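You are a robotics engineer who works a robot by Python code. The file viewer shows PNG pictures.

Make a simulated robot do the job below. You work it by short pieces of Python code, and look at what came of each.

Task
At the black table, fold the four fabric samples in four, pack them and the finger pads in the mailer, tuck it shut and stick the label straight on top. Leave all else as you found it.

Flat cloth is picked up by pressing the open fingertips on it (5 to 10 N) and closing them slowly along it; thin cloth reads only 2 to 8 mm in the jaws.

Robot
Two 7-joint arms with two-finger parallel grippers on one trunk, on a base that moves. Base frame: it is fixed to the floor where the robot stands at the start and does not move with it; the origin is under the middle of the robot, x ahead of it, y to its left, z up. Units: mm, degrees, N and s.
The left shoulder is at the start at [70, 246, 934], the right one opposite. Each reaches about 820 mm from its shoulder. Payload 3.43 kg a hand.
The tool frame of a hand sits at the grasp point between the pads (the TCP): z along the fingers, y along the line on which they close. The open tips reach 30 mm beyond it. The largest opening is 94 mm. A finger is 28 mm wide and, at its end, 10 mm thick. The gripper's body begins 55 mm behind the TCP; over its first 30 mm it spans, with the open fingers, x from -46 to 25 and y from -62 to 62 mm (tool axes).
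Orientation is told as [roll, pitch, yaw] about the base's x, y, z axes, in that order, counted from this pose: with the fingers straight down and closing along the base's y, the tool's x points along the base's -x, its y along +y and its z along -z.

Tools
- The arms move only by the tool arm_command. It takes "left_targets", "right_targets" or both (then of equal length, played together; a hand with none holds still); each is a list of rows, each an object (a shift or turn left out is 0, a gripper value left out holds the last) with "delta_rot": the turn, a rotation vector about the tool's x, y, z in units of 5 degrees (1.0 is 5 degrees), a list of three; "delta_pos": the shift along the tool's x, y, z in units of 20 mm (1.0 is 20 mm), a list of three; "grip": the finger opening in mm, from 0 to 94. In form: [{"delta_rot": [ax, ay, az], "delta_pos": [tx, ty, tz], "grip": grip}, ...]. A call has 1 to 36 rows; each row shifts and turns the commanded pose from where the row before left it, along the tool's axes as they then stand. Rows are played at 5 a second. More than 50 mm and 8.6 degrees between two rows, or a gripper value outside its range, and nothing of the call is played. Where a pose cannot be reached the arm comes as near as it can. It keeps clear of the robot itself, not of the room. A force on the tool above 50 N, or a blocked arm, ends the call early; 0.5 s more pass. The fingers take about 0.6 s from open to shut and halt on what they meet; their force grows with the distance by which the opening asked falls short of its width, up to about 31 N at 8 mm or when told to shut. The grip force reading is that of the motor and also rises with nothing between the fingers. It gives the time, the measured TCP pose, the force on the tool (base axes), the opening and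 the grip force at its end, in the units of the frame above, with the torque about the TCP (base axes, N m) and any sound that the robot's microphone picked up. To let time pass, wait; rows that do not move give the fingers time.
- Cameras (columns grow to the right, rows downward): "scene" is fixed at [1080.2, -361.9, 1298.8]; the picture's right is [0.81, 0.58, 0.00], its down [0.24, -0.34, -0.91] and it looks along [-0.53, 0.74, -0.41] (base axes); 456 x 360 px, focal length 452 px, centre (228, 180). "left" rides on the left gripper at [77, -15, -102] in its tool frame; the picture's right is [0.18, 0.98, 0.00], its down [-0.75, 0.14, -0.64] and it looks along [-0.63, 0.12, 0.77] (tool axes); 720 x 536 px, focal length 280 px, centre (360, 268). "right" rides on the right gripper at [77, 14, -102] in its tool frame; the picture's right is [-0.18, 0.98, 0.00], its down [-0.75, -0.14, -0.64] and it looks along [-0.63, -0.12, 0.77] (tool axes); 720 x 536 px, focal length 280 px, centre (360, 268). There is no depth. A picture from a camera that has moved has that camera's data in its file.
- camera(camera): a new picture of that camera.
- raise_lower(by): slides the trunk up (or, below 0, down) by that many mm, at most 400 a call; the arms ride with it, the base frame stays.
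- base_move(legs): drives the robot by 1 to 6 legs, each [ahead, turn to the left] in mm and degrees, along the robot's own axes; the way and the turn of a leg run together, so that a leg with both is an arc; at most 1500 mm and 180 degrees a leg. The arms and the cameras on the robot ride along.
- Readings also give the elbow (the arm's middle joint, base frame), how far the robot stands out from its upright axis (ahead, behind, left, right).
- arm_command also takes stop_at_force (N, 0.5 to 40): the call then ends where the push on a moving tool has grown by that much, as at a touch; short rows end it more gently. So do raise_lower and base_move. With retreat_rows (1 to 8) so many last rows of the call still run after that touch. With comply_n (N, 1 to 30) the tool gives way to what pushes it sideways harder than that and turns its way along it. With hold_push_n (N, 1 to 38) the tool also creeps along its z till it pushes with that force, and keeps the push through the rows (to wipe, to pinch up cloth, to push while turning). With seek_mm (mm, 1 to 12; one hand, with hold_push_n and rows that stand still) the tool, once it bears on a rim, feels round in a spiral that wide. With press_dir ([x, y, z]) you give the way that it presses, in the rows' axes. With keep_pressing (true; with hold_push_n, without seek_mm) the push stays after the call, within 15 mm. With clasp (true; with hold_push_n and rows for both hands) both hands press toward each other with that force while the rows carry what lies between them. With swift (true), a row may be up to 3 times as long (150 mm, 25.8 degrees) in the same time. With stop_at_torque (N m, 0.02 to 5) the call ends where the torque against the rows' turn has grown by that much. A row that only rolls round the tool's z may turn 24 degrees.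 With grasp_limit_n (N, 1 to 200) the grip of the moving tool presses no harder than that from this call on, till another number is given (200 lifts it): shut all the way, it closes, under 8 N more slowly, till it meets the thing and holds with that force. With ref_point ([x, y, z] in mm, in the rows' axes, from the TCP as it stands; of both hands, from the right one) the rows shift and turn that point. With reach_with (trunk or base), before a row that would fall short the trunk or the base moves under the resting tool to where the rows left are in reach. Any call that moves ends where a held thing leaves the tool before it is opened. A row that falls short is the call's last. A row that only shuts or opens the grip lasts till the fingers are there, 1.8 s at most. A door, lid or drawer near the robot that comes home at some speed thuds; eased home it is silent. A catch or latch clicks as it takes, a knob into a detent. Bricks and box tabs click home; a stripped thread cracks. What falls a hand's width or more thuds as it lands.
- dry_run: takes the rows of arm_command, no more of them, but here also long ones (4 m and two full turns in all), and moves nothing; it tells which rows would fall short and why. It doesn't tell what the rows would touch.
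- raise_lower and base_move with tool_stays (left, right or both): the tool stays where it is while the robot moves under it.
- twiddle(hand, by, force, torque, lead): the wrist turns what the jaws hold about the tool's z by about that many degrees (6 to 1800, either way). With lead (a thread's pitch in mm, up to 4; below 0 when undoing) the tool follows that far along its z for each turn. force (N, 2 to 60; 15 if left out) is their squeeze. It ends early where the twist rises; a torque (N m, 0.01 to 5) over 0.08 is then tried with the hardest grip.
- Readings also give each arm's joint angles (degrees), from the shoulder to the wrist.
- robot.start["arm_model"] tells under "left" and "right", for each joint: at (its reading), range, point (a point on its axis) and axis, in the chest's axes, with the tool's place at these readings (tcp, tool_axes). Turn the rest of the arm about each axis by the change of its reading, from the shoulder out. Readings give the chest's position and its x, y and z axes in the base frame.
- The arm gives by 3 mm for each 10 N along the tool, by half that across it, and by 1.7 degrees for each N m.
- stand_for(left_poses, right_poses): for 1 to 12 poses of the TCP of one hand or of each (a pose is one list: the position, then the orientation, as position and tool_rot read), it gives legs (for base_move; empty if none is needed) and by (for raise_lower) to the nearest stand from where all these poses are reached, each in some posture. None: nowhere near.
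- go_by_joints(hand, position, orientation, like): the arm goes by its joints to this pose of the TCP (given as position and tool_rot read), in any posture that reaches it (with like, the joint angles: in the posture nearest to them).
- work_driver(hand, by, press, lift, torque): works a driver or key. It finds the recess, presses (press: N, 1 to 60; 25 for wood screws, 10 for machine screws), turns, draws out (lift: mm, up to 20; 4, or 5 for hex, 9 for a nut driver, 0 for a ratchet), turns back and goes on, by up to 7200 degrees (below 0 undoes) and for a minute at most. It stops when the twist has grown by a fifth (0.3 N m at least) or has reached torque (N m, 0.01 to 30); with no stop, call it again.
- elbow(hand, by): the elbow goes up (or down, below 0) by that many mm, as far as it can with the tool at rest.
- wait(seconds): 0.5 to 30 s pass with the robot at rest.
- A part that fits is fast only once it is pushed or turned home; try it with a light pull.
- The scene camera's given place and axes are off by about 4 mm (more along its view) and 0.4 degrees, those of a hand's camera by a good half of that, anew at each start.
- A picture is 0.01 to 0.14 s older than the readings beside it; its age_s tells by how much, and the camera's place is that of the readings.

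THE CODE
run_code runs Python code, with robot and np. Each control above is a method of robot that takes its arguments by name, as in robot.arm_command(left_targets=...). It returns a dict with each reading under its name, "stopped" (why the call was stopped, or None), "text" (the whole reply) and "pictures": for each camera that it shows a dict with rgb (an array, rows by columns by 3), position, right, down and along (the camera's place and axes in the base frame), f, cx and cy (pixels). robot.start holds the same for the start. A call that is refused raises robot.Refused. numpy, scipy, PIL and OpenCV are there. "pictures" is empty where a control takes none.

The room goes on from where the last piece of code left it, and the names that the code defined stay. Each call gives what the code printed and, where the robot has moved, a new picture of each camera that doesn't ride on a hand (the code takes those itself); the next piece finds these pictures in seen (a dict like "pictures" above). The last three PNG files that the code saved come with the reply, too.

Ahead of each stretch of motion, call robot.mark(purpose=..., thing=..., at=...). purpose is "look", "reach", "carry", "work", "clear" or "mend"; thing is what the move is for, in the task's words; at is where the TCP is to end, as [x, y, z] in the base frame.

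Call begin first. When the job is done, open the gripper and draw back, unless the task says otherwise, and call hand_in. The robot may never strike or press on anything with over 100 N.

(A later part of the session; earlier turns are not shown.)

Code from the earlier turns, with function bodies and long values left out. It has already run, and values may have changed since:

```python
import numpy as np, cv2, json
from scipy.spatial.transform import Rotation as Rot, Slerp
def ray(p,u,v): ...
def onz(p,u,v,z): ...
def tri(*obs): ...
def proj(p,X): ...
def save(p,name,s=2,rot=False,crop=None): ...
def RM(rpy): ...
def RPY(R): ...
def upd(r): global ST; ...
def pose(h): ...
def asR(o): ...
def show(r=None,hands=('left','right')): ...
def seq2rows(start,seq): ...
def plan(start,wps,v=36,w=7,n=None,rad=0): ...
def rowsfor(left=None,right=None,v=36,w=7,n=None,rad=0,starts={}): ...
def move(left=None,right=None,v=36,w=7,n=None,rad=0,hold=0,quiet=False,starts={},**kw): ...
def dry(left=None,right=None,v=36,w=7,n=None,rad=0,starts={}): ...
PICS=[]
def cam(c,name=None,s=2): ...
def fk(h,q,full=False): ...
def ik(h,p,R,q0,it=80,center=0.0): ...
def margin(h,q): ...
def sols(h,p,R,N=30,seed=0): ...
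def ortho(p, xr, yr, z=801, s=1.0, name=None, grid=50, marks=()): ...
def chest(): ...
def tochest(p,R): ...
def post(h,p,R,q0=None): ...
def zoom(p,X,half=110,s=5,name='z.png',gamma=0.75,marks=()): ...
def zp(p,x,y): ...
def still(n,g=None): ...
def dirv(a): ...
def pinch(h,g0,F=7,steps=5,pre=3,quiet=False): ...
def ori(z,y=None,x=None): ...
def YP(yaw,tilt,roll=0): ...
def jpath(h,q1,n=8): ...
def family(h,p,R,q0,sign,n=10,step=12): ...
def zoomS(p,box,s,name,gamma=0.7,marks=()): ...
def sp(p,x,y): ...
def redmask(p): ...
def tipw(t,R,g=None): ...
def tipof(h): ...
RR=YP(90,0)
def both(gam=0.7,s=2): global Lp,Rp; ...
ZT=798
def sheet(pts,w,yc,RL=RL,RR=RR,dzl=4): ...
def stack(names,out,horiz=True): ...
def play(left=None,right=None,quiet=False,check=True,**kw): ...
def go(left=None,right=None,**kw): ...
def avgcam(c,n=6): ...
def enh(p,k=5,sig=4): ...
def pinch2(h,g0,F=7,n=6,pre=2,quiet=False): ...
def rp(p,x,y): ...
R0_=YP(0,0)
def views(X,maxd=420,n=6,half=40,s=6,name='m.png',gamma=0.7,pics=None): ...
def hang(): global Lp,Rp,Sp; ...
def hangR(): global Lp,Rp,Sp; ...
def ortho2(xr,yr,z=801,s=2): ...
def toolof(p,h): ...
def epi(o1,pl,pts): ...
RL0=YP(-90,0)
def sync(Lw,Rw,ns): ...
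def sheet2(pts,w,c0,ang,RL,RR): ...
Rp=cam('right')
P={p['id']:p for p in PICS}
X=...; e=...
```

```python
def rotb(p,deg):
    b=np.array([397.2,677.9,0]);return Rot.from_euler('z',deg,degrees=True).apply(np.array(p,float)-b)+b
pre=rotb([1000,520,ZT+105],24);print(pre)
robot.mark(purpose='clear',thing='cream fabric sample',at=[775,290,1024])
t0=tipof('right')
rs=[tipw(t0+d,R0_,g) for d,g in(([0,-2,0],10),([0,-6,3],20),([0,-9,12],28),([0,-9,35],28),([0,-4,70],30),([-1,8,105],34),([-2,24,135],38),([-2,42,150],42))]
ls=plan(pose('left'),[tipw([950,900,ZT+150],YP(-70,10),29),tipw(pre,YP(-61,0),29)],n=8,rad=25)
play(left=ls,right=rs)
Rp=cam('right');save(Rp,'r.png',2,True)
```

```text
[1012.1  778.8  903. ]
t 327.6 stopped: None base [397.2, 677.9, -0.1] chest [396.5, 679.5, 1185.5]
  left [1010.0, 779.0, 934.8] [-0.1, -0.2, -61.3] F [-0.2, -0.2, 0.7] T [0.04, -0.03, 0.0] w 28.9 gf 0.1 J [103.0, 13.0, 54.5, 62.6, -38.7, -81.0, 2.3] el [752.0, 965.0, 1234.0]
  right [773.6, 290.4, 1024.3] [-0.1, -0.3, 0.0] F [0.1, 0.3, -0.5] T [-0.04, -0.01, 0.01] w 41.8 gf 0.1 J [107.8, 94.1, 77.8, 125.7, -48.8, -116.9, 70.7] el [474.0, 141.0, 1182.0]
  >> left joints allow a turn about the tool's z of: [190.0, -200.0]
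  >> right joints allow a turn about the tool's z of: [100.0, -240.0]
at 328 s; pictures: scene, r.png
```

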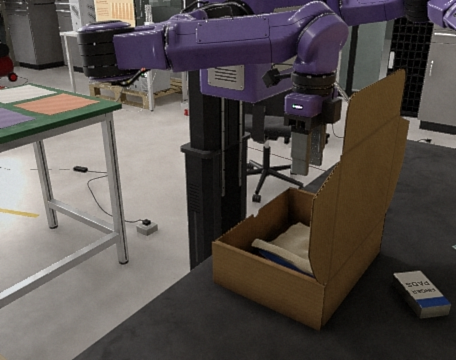

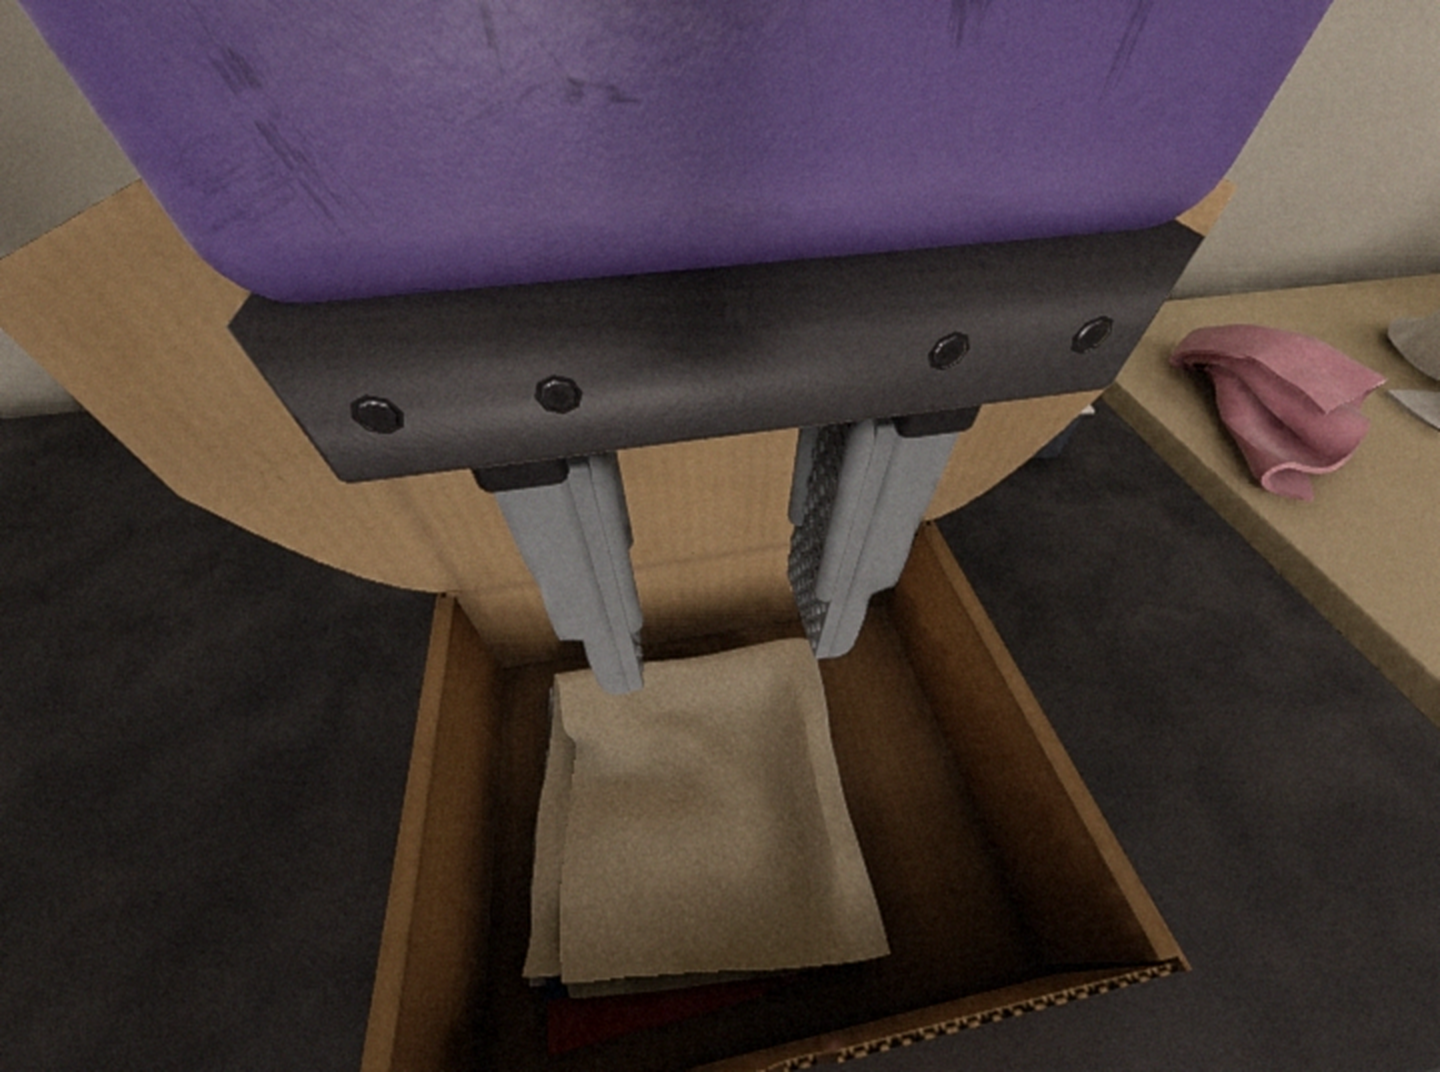

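```python
robot.mark(purpose='reach',thing='teal fabric sample',at=[1000,520,935])
r=upd(robot.base_move(legs=[[0,-24]]));show(r)
Lp=cam('left');zoom(Lp,[1010,520,801],90,6,'l.png',0.6,marks=[[998,515.5,800]]);ortho(Lp,(960,1100),(440,600),800,5,'o.png',grid=10);save(Lp,'l2.png',2,True)
```

```text
t 329.4 stopped: None base [395.3, 674.2, -24.5] chest [397.4, 679.2, 1185.5]
  left [997.7, 517.9, 934.2] [-0.1, -0.3, -85.5] F [0.0, 0.5, 0.2] T [-0.08, -0.02, 0.01] w 28.9 gf 0.1 J [103.0, 12.9, 54.4, 62.5, -38.7, -80.9, 2.2] el [838.0, 793.0, 1234.0]
  right [581.8, 170.0, 1024.0] [-0.1, -0.2, -24.2] F [0.0, 0.0, -0.1] T [0.0, -0.04, 0.02] w 41.8 gf 0.1 J [107.8, 94.1, 77.8, 125.7, -48.8, -116.8, 70.7] el [247.1, 157.0, 1182.0]
at 329 s; pictures: scene, l.png, o.png, l2.png
```

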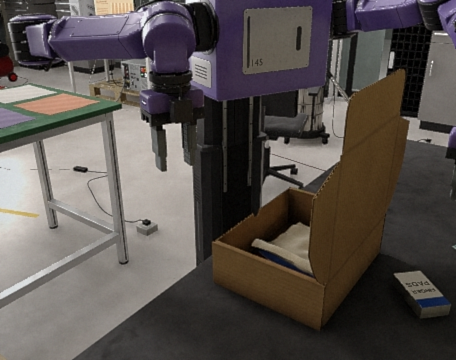

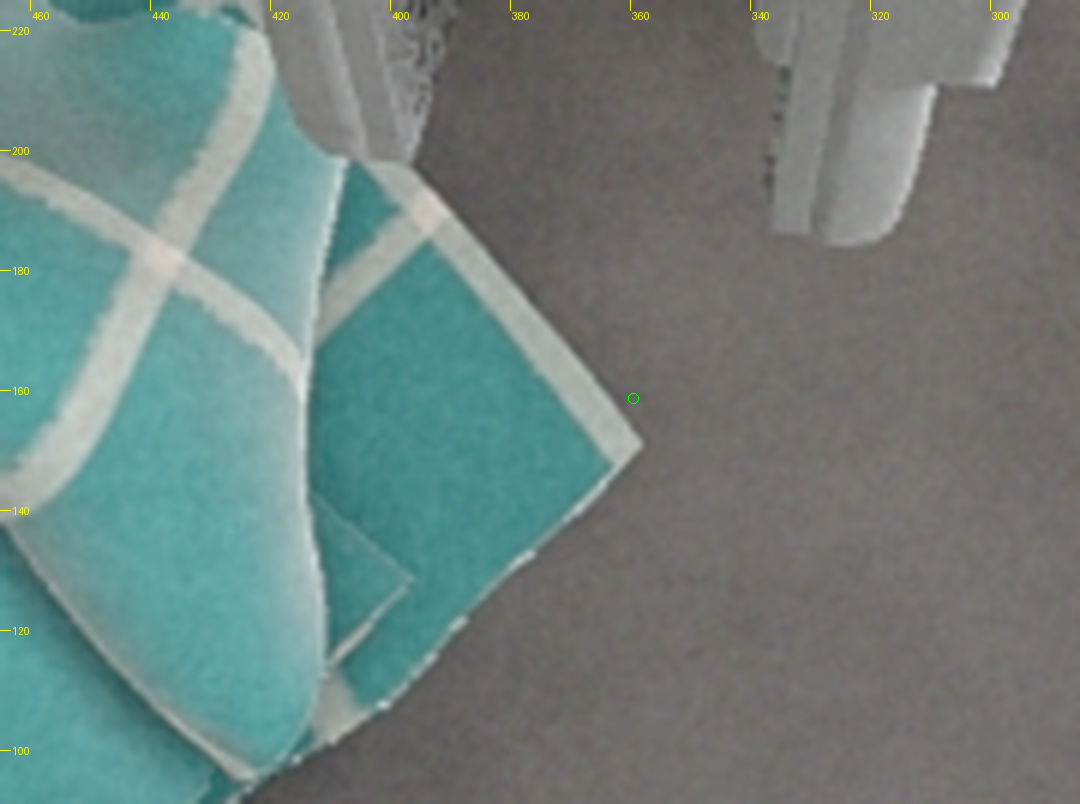

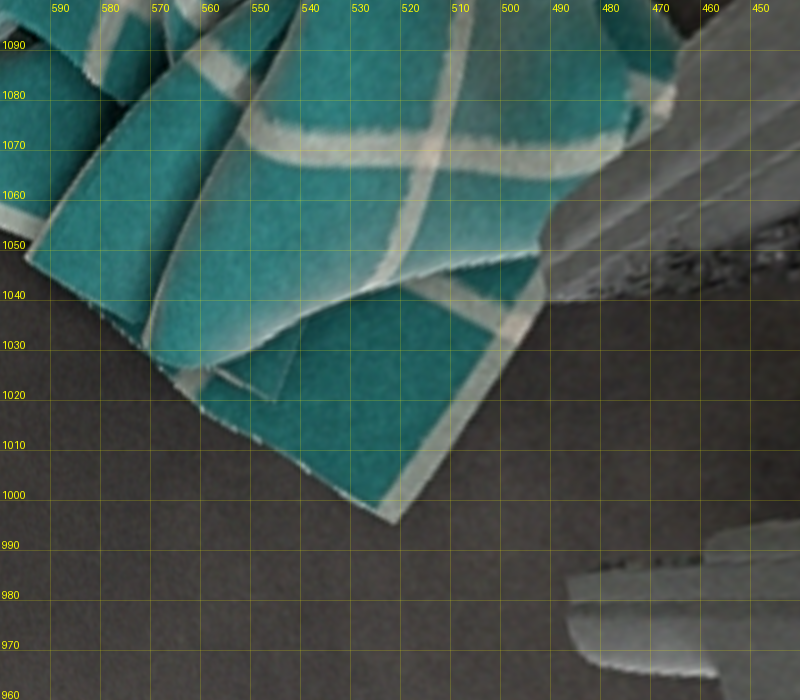

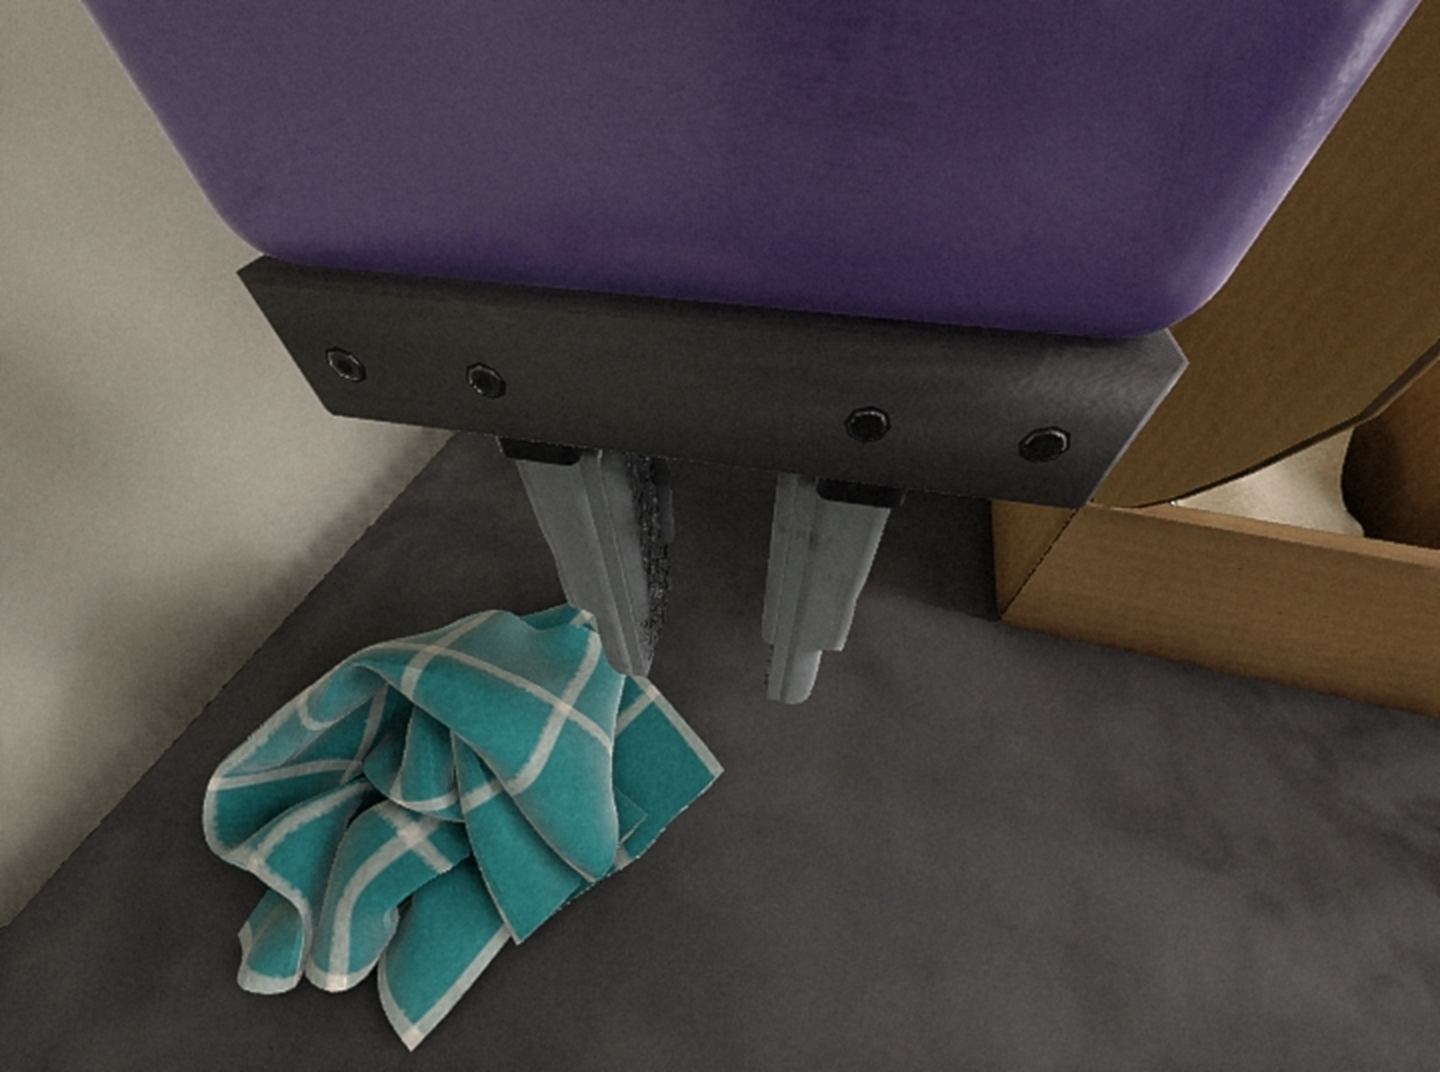

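```python
Rc=YP(-82,0);cc=np.array([1005.5,521,0])
robot.mark(purpose='reach',thing='teal fabric sample',at=[1005.5,521,833])
go(left=[tipw(cc+[-1,0,ZT+35],Rc,30),tipw(cc+[0,0,ZT+7],Rc,30)],v=20,rad=10,quiet=True)
Lp=cam('left');zoom(Lp,tipof('left'),80,4,'a.png')
r=pinch2('left',30,F=6.5)
Lp=cam('left');zoom(Lp,tipof('left'),80,4,'b.png');stack(['a.png','b.png'],'l.png')
```

```text
t 333.9 stopped: None base [395.3, 674.2, -24.5] chest [396.1, 678.9, 1185.5]
  left [1005.8, 521.0, 831.1] [0.3, -0.1, -81.9] F [0.4, -0.5, 6.5] T [0.02, -0.09, 0.01] w 1.7 gf 30.8 J [91.0, 7.3, 49.7, 50.7, -41.7, -71.3, -2.1] el [833.0, 767.0, 1172.0]
  >> left joints allow a turn about the tool's z of: [180.0, -200.0]
at 334 s; pictures: scene, l.png
```

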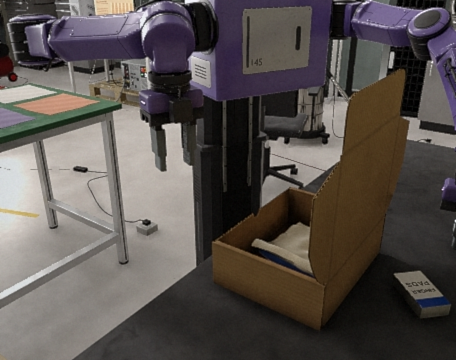

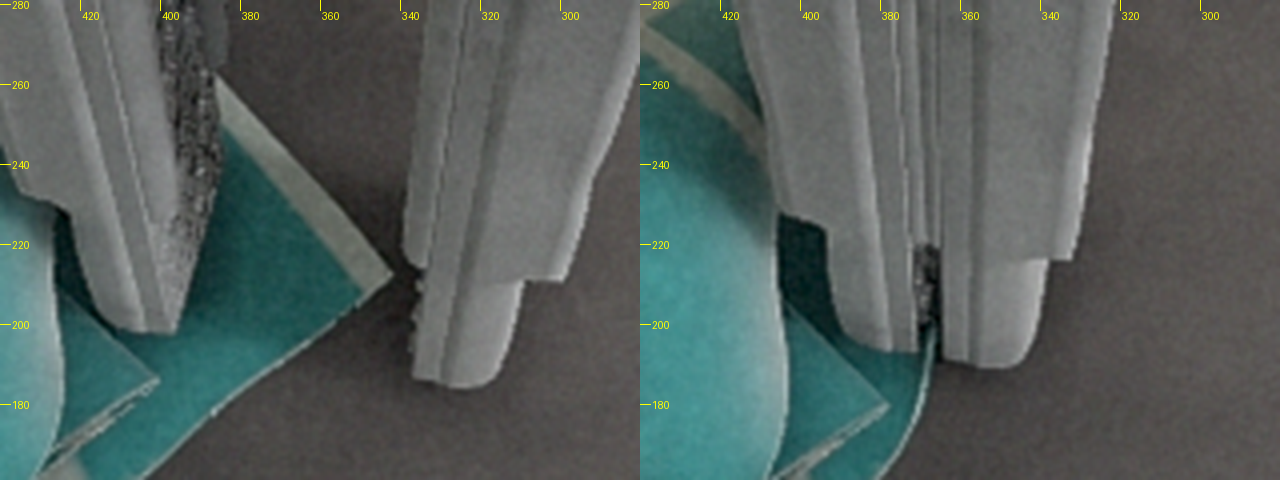

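```python
d=-24.5
robot.mark(purpose='carry',thing='teal fabric sample',at=[902,920,1242])
r=go(left=[([1008,524,900],Rc),([1012,560,1030],YP(-90,0)),([992,630,1170],YP(-104,0)),(rotb([902,920,1242],d),YP(-90+d,0))],
     right=[(rotb([770,420,1075],d),YP(15+d,5)),(rotb([785,570,1085],d),YP(48+d,32)),(rotb([840,710,1050],d),YP(75+d,62),42)],v=28,w=6,rad=40)
r=upd(robot.base_move(legs=[[0,24.5]]));show(r)
upd(robot.wait(seconds=1.5));
```

```text
t 338.3 stopped: None base [395.3, 674.2, -24.5] chest [397.0, 678.7, 1186.1]
  left [958.7, 688.3, 1239.3] [-0.3, 0.2, -114.5] F [-0.2, 0.4, -0.2] T [-0.06, -0.04, 0.03] w 1.7 gf 30.1 J [141.5, 40.6, 58.0, 85.0, -11.2, -123.0, -11.1] el [778.0, 962.0, 1361.0]
  right [814.1, 523.6, 1049.9] [-0.1, -62.3, 50.6] F [-0.3, 1.2, -0.8] T [-0.02, -0.13, -0.09] w 41.8 gf 0.1 J [79.3, 48.7, 92.5, 122.7, -88.8, -31.2, 5.5] el [468.0, 159.0, 1148.0]
  >> left joints allow a turn about the tool's z of: [200.0, -240.0]
  >> right joints allow a turn about the tool's z of: [160.0, -180.0]
t 340.5 stopped: None base [401.8, 680.2, -0.4] chest [397.1, 678.1, 1186.1]
  left [904.9, 916.8, 1238.7] [-0.3, 0.2, -90.3] F [-0.4, 0.4, 0.0] T [-0.06, -0.07, -0.03] w 1.7 gf 30.8 J [141.5, 40.6, 57.9, 85.2, -11.3, -122.8, -11.1] el [628.0, 1094.0, 1361.0]
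  right [841.1, 707.4, 1050.1] [0.0, -62.3, 74.8] F [-0.6, 1.0, -1.1] T [0.06, -0.11, -0.07] w 41.8 gf 0.0 J [79.4, 48.8, 92.5, 122.8, -89.0, -31.1, 5.7] el [675.0, 233.0, 1148.0]
at 343 s; pictures: scene
```

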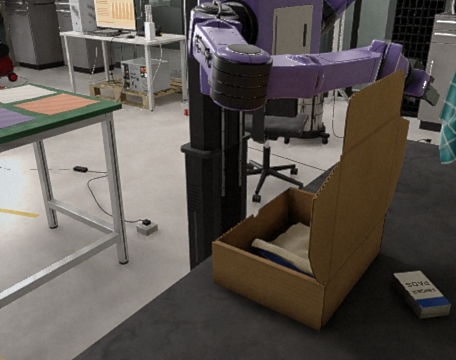

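```python
hang();save(Rp,'r.png',2,True)
```

```text
at 345 s; pictures: z1.png, z2.png, r.png
```

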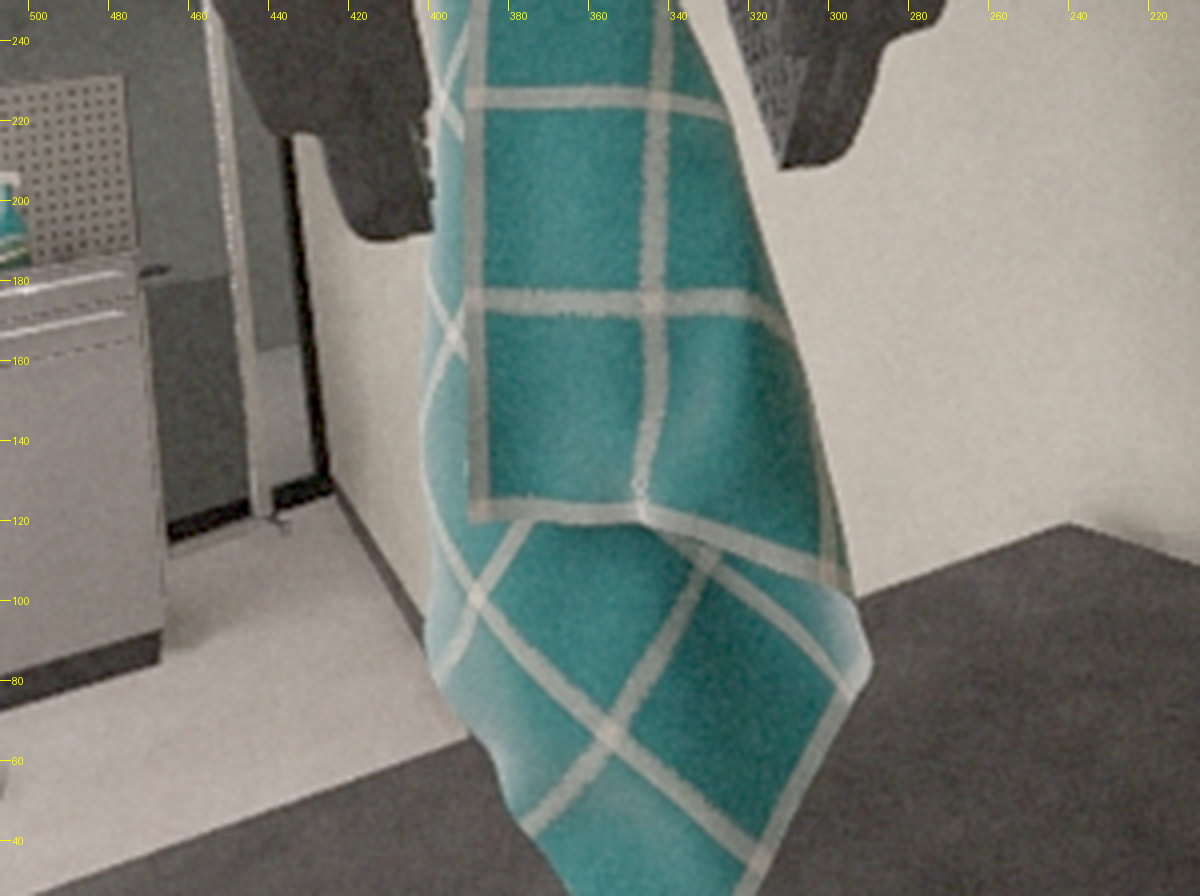

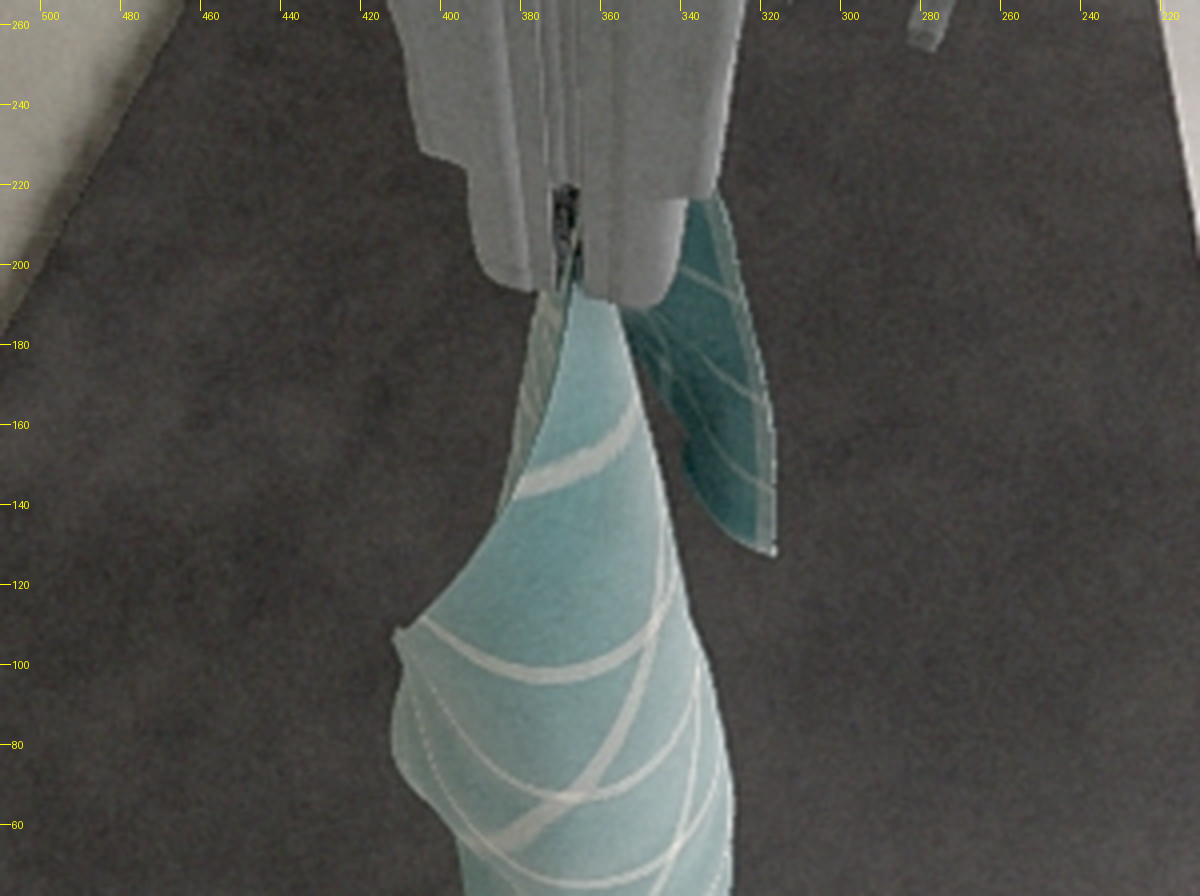

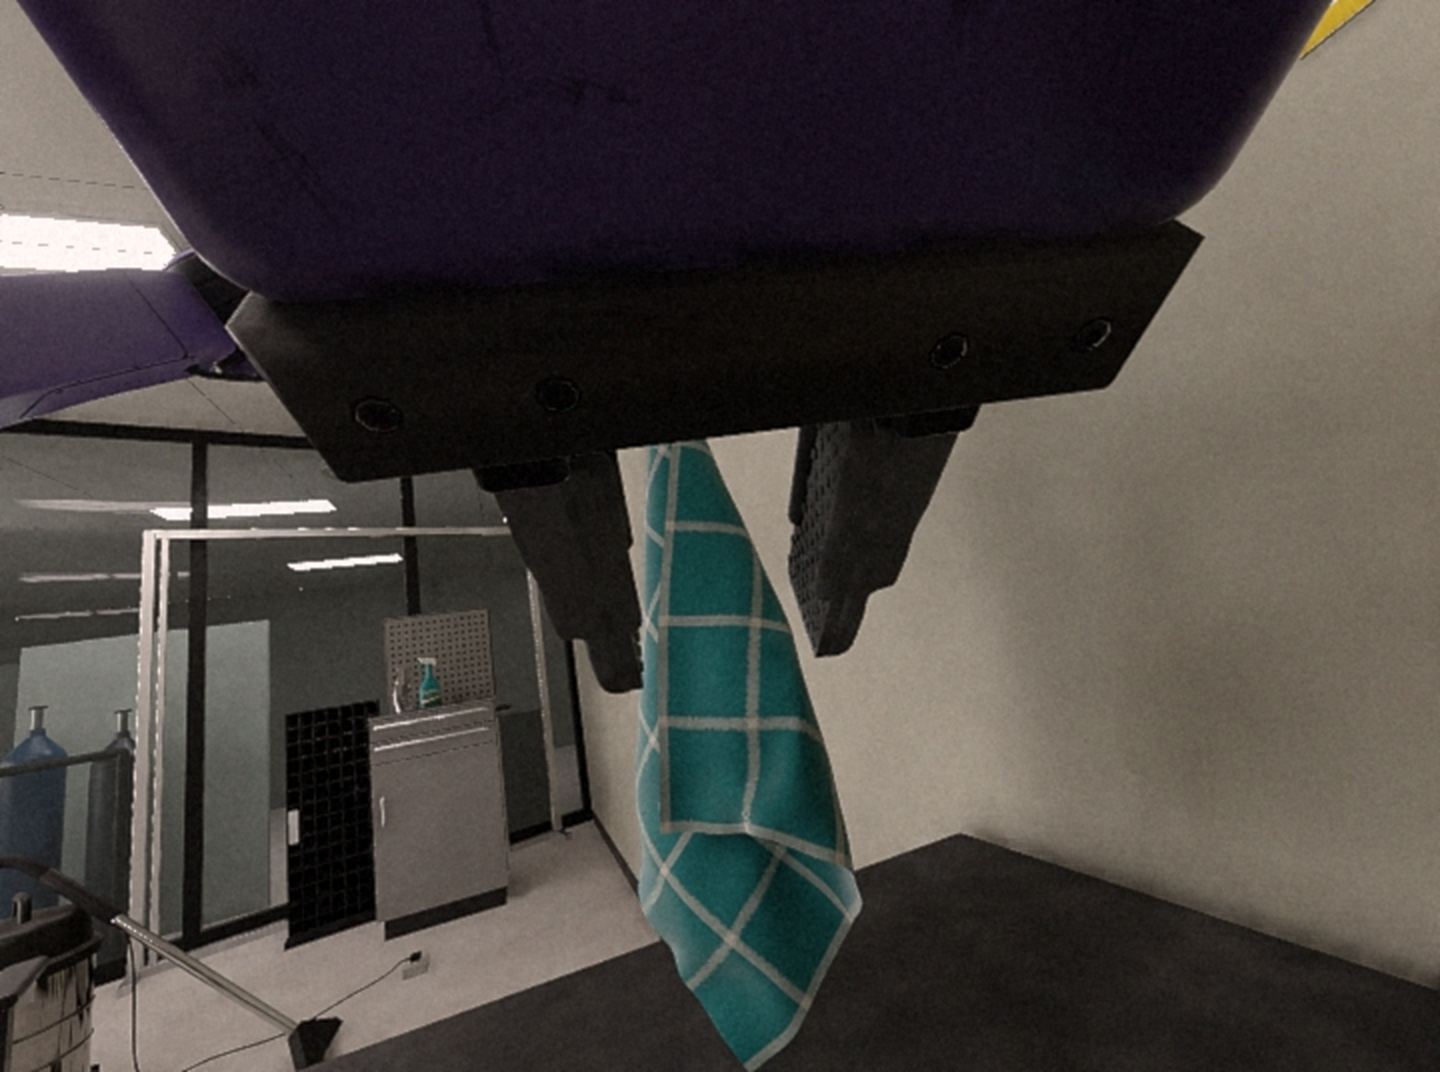

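```python
T=tipof('left');print(T)
X,e=tri(zp(Rp,469,522),zp(Lp,777,556));print(X,e,np.linalg.norm(X-T))
for q in((530,521),(580,524),(642,527),(700,548)): print(epi(zp(Rp,*q),Lp,[(777,556),(750,548),(720,525),(695,492),(682,462),(686,425),(660,375)]))
print(tri(zp(Rp,467,298),zp(Lp,776,490)),tri(zp(Rp,466,97),zp(Lp,767,402)))
print(tri(zp(Rp,642,527),zp(Lp,683,465)))
```

```text
[ 904.8  917.8 1208.6]
[854.9 892.8 946.7] [3.9, 3.9] 267.7364827782032
(0.0, array([872.4, 885. , 944.9]), array([713.8, 516.8]))
(0.0, array([881.9, 874.2, 944.1]), array([689.2, 478.5]))
(0.1, array([889.4, 852. , 946.4]), array([676.9, 407.5]))
(0.5, array([897.3, 840. , 942.6]), array([660., 375.]))
(array([ 861.5,  889. , 1000.1]), [3.4, 3.4]) (array([ 868.9,  883.7, 1051.1]), [1.8, 1.8])
(array([889.6, 867.6, 941.6]), [5.3, 5.3])
at 345 s; pictures: none, as the robot has not moved
```

```python
robot.mark(purpose='reach',thing='teal fabric sample',at=[845,738,985])
r=go(left=[([862,890,1246],YP(4,0))],right=[tipw([855,762,980],YP(66,72),40)],v=20,w=6)
upd(robot.wait(seconds=1.5));
```

```text
t 349.6 stopped: None base [401.8, 680.2, -0.4] chest [397.1, 679.1, 1186.4]
  left [862.7, 890.1, 1246.9] [0.1, 0.1, 4.0] F [0.1, 0.2, 0.5] T [-0.03, 0.01, -0.03] w 1.7 gf 30.9 J [162.0, 30.5, 35.3, 94.4, -1.0, -106.8, 70.6] el [571.0, 1056.0, 1425.0]
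  right [843.9, 735.9, 989.1] [-0.1, -71.7, 66.0] F [-0.2, 1.3, -0.8] T [0.04, -0.12, -0.06] w 38.8 gf 0.1 J [53.9, 43.0, 101.8, 120.8, -135.6, -24.8, 30.2] el [655.0, 255.0, 1055.0]
  >> left joints allow a turn about the tool's z of: [300.0, -110.0]
  >> right joints allow a turn about the tool's z of: [180.0, -230.0]
at 352 s; pictures: scene
```

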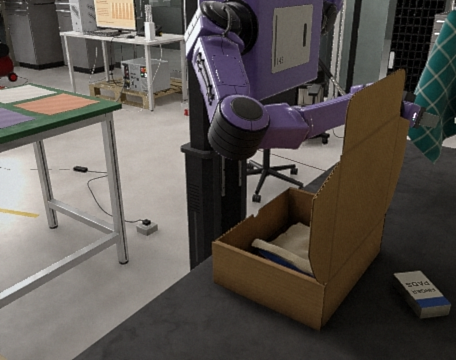

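```python
hang();zoom(Rp,[889,840,975],130,4,'z1.png',0.6)
```

```text
at 353 s; pictures: z2.png, z1.png
```

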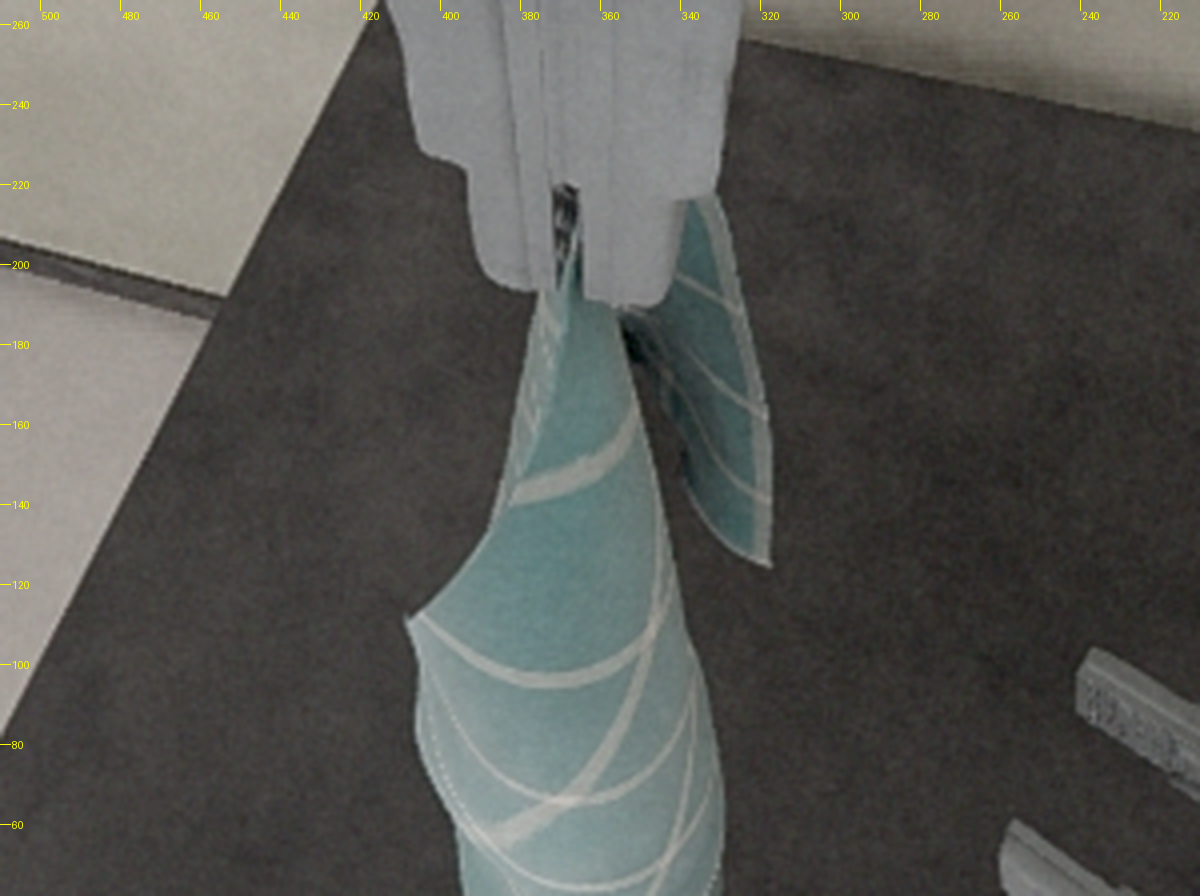

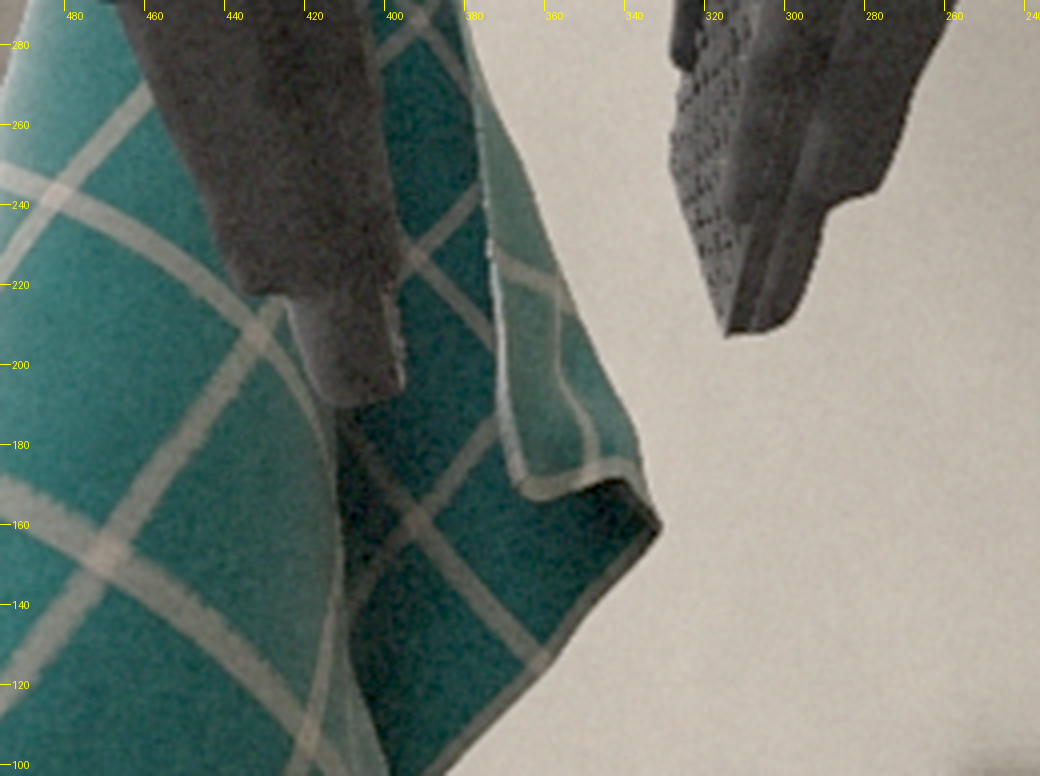

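```python
T=tipof('left')
X,e=tri(zp(Rp,518,496),zp(Lp,772,568));print(X,e,np.linalg.norm(X-T))
for q in((540,502),(565,494),(595,483),(625,478)): print(epi(zp(Rp,*q),Lp,[(772,568),(745,556),(715,530),(690,492),(681,460),(680,420),(655,375)]))
for q in((503,430),(497,340),(490,250)): print(epi(zp(Rp,*q),Lp,[(772,568),(772,500),(768,415),(747,310)]))
Lp2=cam('left');Rp2=cam('right');zoom(Rp2,X,40,8,'a.png',0.6,marks=[X]);zoom(Lp2,X,40,8,'b.png',0.7,marks=[X]);stack(['a.png','b.png'],'z.png')
```

```text
[885.8 839.4 955. ] [1.1, 1.1] 267.52291439613924
(0.0, array([905.1, 870. , 953.8]), array([688.2, 485.6]))
(0.0, array([914.3, 874.5, 954.7]), array([680.9, 454. ]))
(0.1, array([924.2, 877. , 956.1]), array([680., 422.]))
(0.8, array([939. , 888.6, 956.2]), array([655., 375.]))
(0.1, array([883.7, 839.8, 967.5]), array([772., 568.]))
(0.1, array([887.1, 842.7, 985.9]), array([772. , 537.4]))
(0.1, array([ 889.9,  845.3, 1005.9]), array([772. , 506.8]))
at 353 s; pictures: z.png
```

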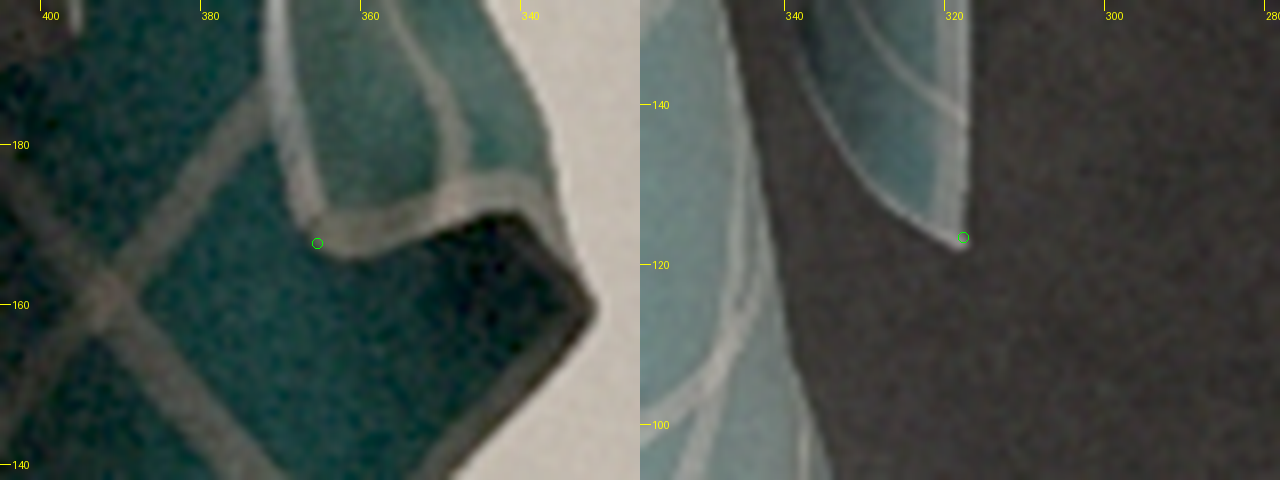

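```python
Rg=YP(62,72);g=np.array([885,839.5,955])+18*dirv(60)+[0,0,11]
robot.mark(purpose='reach',thing='teal fabric sample',at=list(g-30*Rg[:,2]))
go(right=[tipw(g-45*Rg[:,2],Rg,34),tipw(g,Rg,34)],v=16,w=4,rad=15,quiet=True)
r=upd(robot.arm_command(right_targets=[dict(delta_pos=[0,0,0],grip=0)]));show(r,['right'])
Lp=cam('left');Rp=cam('right');zoom(Rp,tipof('right'),70,5,'a.png',0.6);zoom(Lp,tipof('right'),70,5,'b.png',0.7);stack(['a.png','b.png'],'z.png')
print(tipof('left'),tipof('right'),np.linalg.norm(tipof('left')-tipof('right')))
```

```text
t 356.0 stopped: None base [401.8, 680.2, -0.4] chest [396.9, 679.0, 1186.4]
  right [880.1, 830.2, 975.4] [-0.5, -72.0, 62.7] F [-0.2, 1.4, -1.4] T [0.09, -0.16, -0.08] w 1.7 gf 31.0 J [50.3, 21.1, 104.9, 103.5, -144.9, -32.0, 36.2] el [686.0, 354.0, 1013.0]
  >> right joints allow a turn about the tool's z of: [150.0, -240.0]
[ 862.   889.8 1216.7] [893.4 855.4 966.1] 254.8540409305464
at 356 s; pictures: scene, z.png
```

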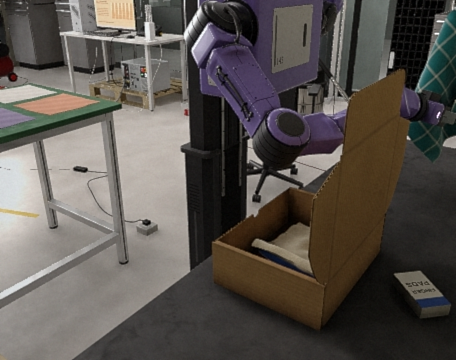

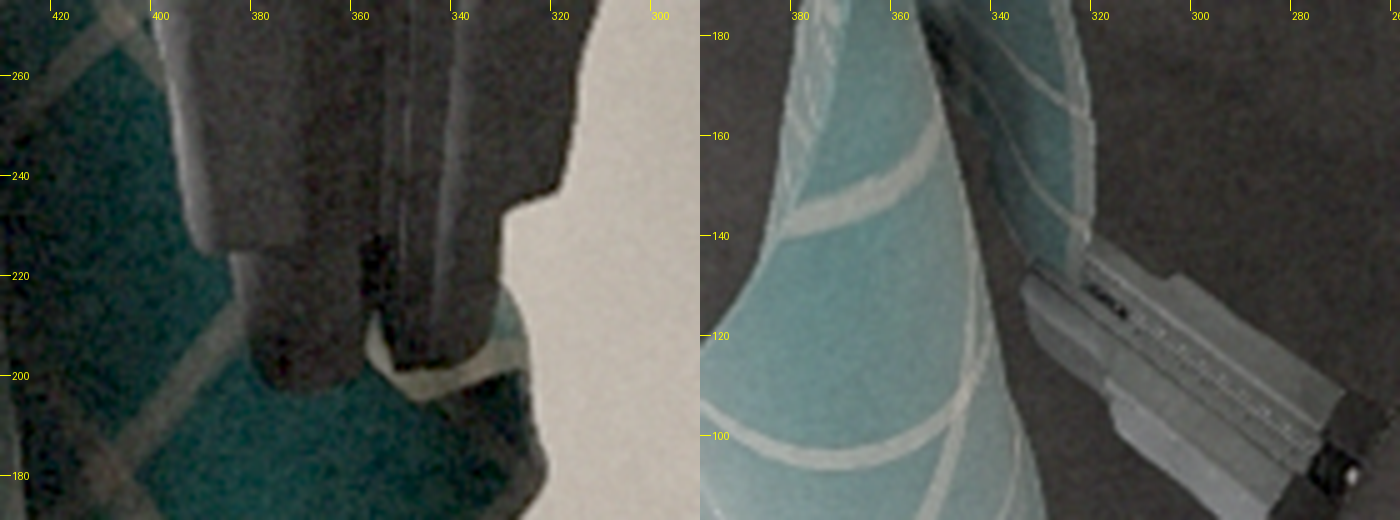

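```python
Lw=[tipw([838,895,1218],YP(-24,0)),tipw([800,892,1205],YP(-50,0)),tipw([755,886,1162],YP(-72,0)),tipw([712,884,1122],RL0)]
Rw=[tipw([852,745,1020],YP(70,50)),tipw([803,672,1088],YP(78,28)),tipw([755,636,1114],YP(85,10)),tipw([712,626,1122],RR)]
ls,rs=sync(Lw,Rw,[5,4,4,3])
print([round(np.linalg.norm((l[0]+30*l[1][:,2])-(r_[0]+30*r_[1][:,2]))) for l,r_ in zip(ls,rs)])
robot.mark(purpose='work',thing='teal fabric sample',at=[712,626,1152])
play(left=ls,right=rs)
both()
```

```text
[248, 245, 243, 245, 249, 244, 243, 245, 249, 248, 249, 251, 255, 255, 256, 258]
t 360.1 stopped: None base [401.8, 680.2, -0.4] chest [397.1, 679.1, 1186.0]
  left [711.4, 884.0, 1152.2] [0.1, -0.2, -89.8] F [0.0, 0.1, 0.6] T [-0.01, -0.02, 0.05] w 1.7 gf 31.0 J [150.0, 65.8, 62.2, 136.0, -16.4, -114.8, 14.0] el [553.0, 1178.0, 1303.0]
  right [711.7, 626.0, 1151.5] [0.3, -0.1, 89.8] F [0.1, 0.4, -0.4] T [-0.03, -0.01, -0.02] w 1.7 gf 30.9 J [118.3, 34.4, 93.6, 123.5, -22.0, -113.8, 38.1] el [689.0, 292.0, 1309.0]
  >> left joints allow a turn about the tool's z of: [230.0, -170.0]
  >> right joints allow a turn about the tool's z of: [180.0, -250.0]
at 362 s; pictures: scene, l.png, r.png
```

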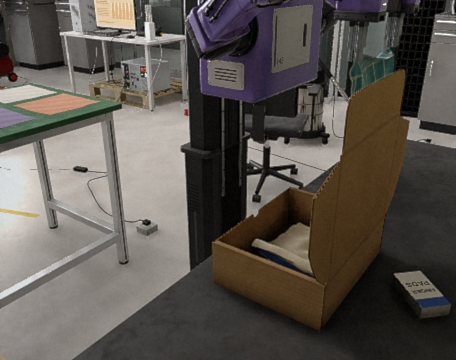

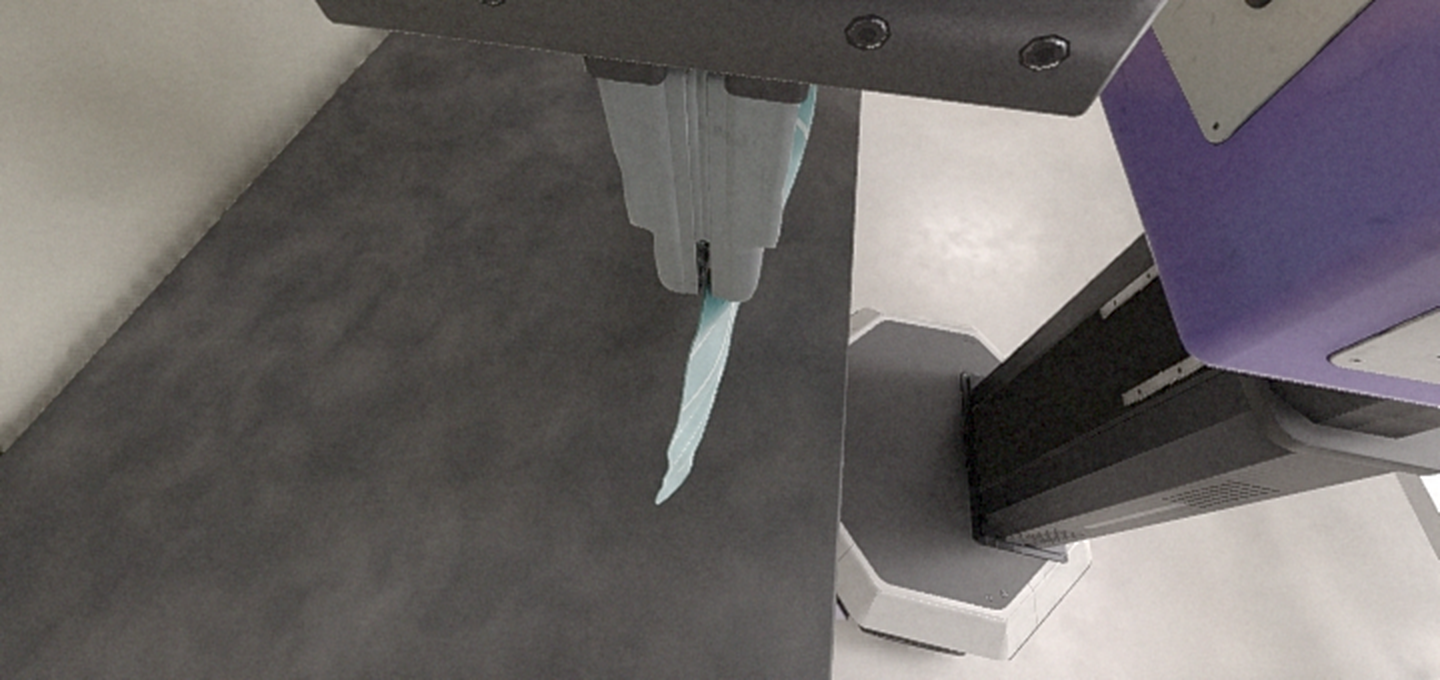

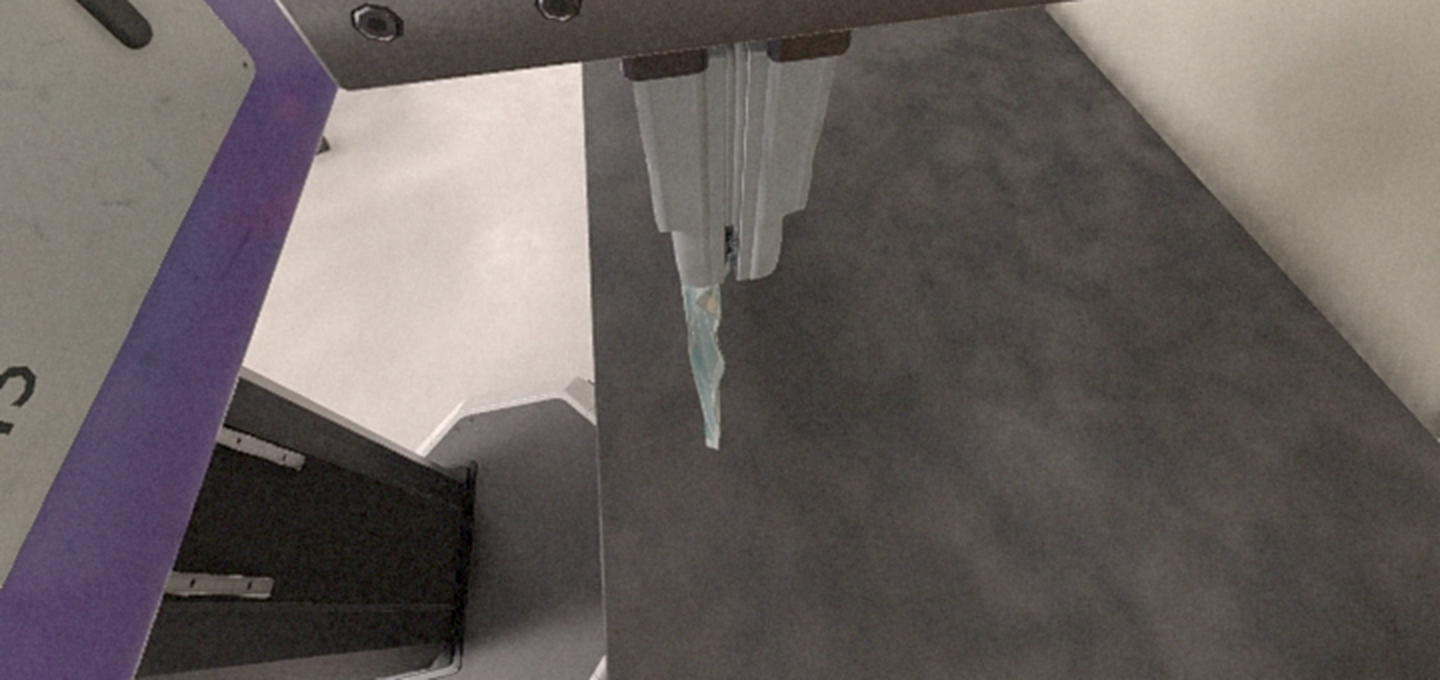

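```python
robot.mark(purpose='work',thing='teal fabric sample',at=[962,625,ZT+72+30])
a,b=sheet([(708,292),(722,256),(832,180),(964,72)],262,755,RL0,RR,0)
r=go(left=a,right=b,v=20,rad=15)
both();ortho2((650,1000),(580,930),801,2)
```

```text
t 366.6 stopped: None base [401.8, 680.2, -0.4] chest [396.5, 679.0, 1185.9]
  left [964.0, 885.9, 900.0] [0.1, -0.2, -90.1] F [-0.4, 0.3, 0.7] T [-0.05, -0.06, 0.04] w 1.7 gf 30.9 J [99.5, 36.7, 60.5, 83.3, -56.2, -79.7, -24.8] el [715.0, 1076.0, 1212.0]
  right [964.9, 623.7, 901.2] [-0.2, -0.4, 89.8] F [0.1, 0.4, 0.4] T [-0.04, -0.02, -0.01] w 1.7 gf 31.1 J [80.3, 17.6, 88.3, 71.4, -66.9, -98.9, -5.4] el [746.0, 371.0, 1137.0]
  >> left joints allow a turn about the tool's z of: [150.0, -260.0]
  >> right joints allow a turn about the tool's z of: [220.0, -170.0]
at 367 s; pictures: scene, l.png, r.png, o.png
```

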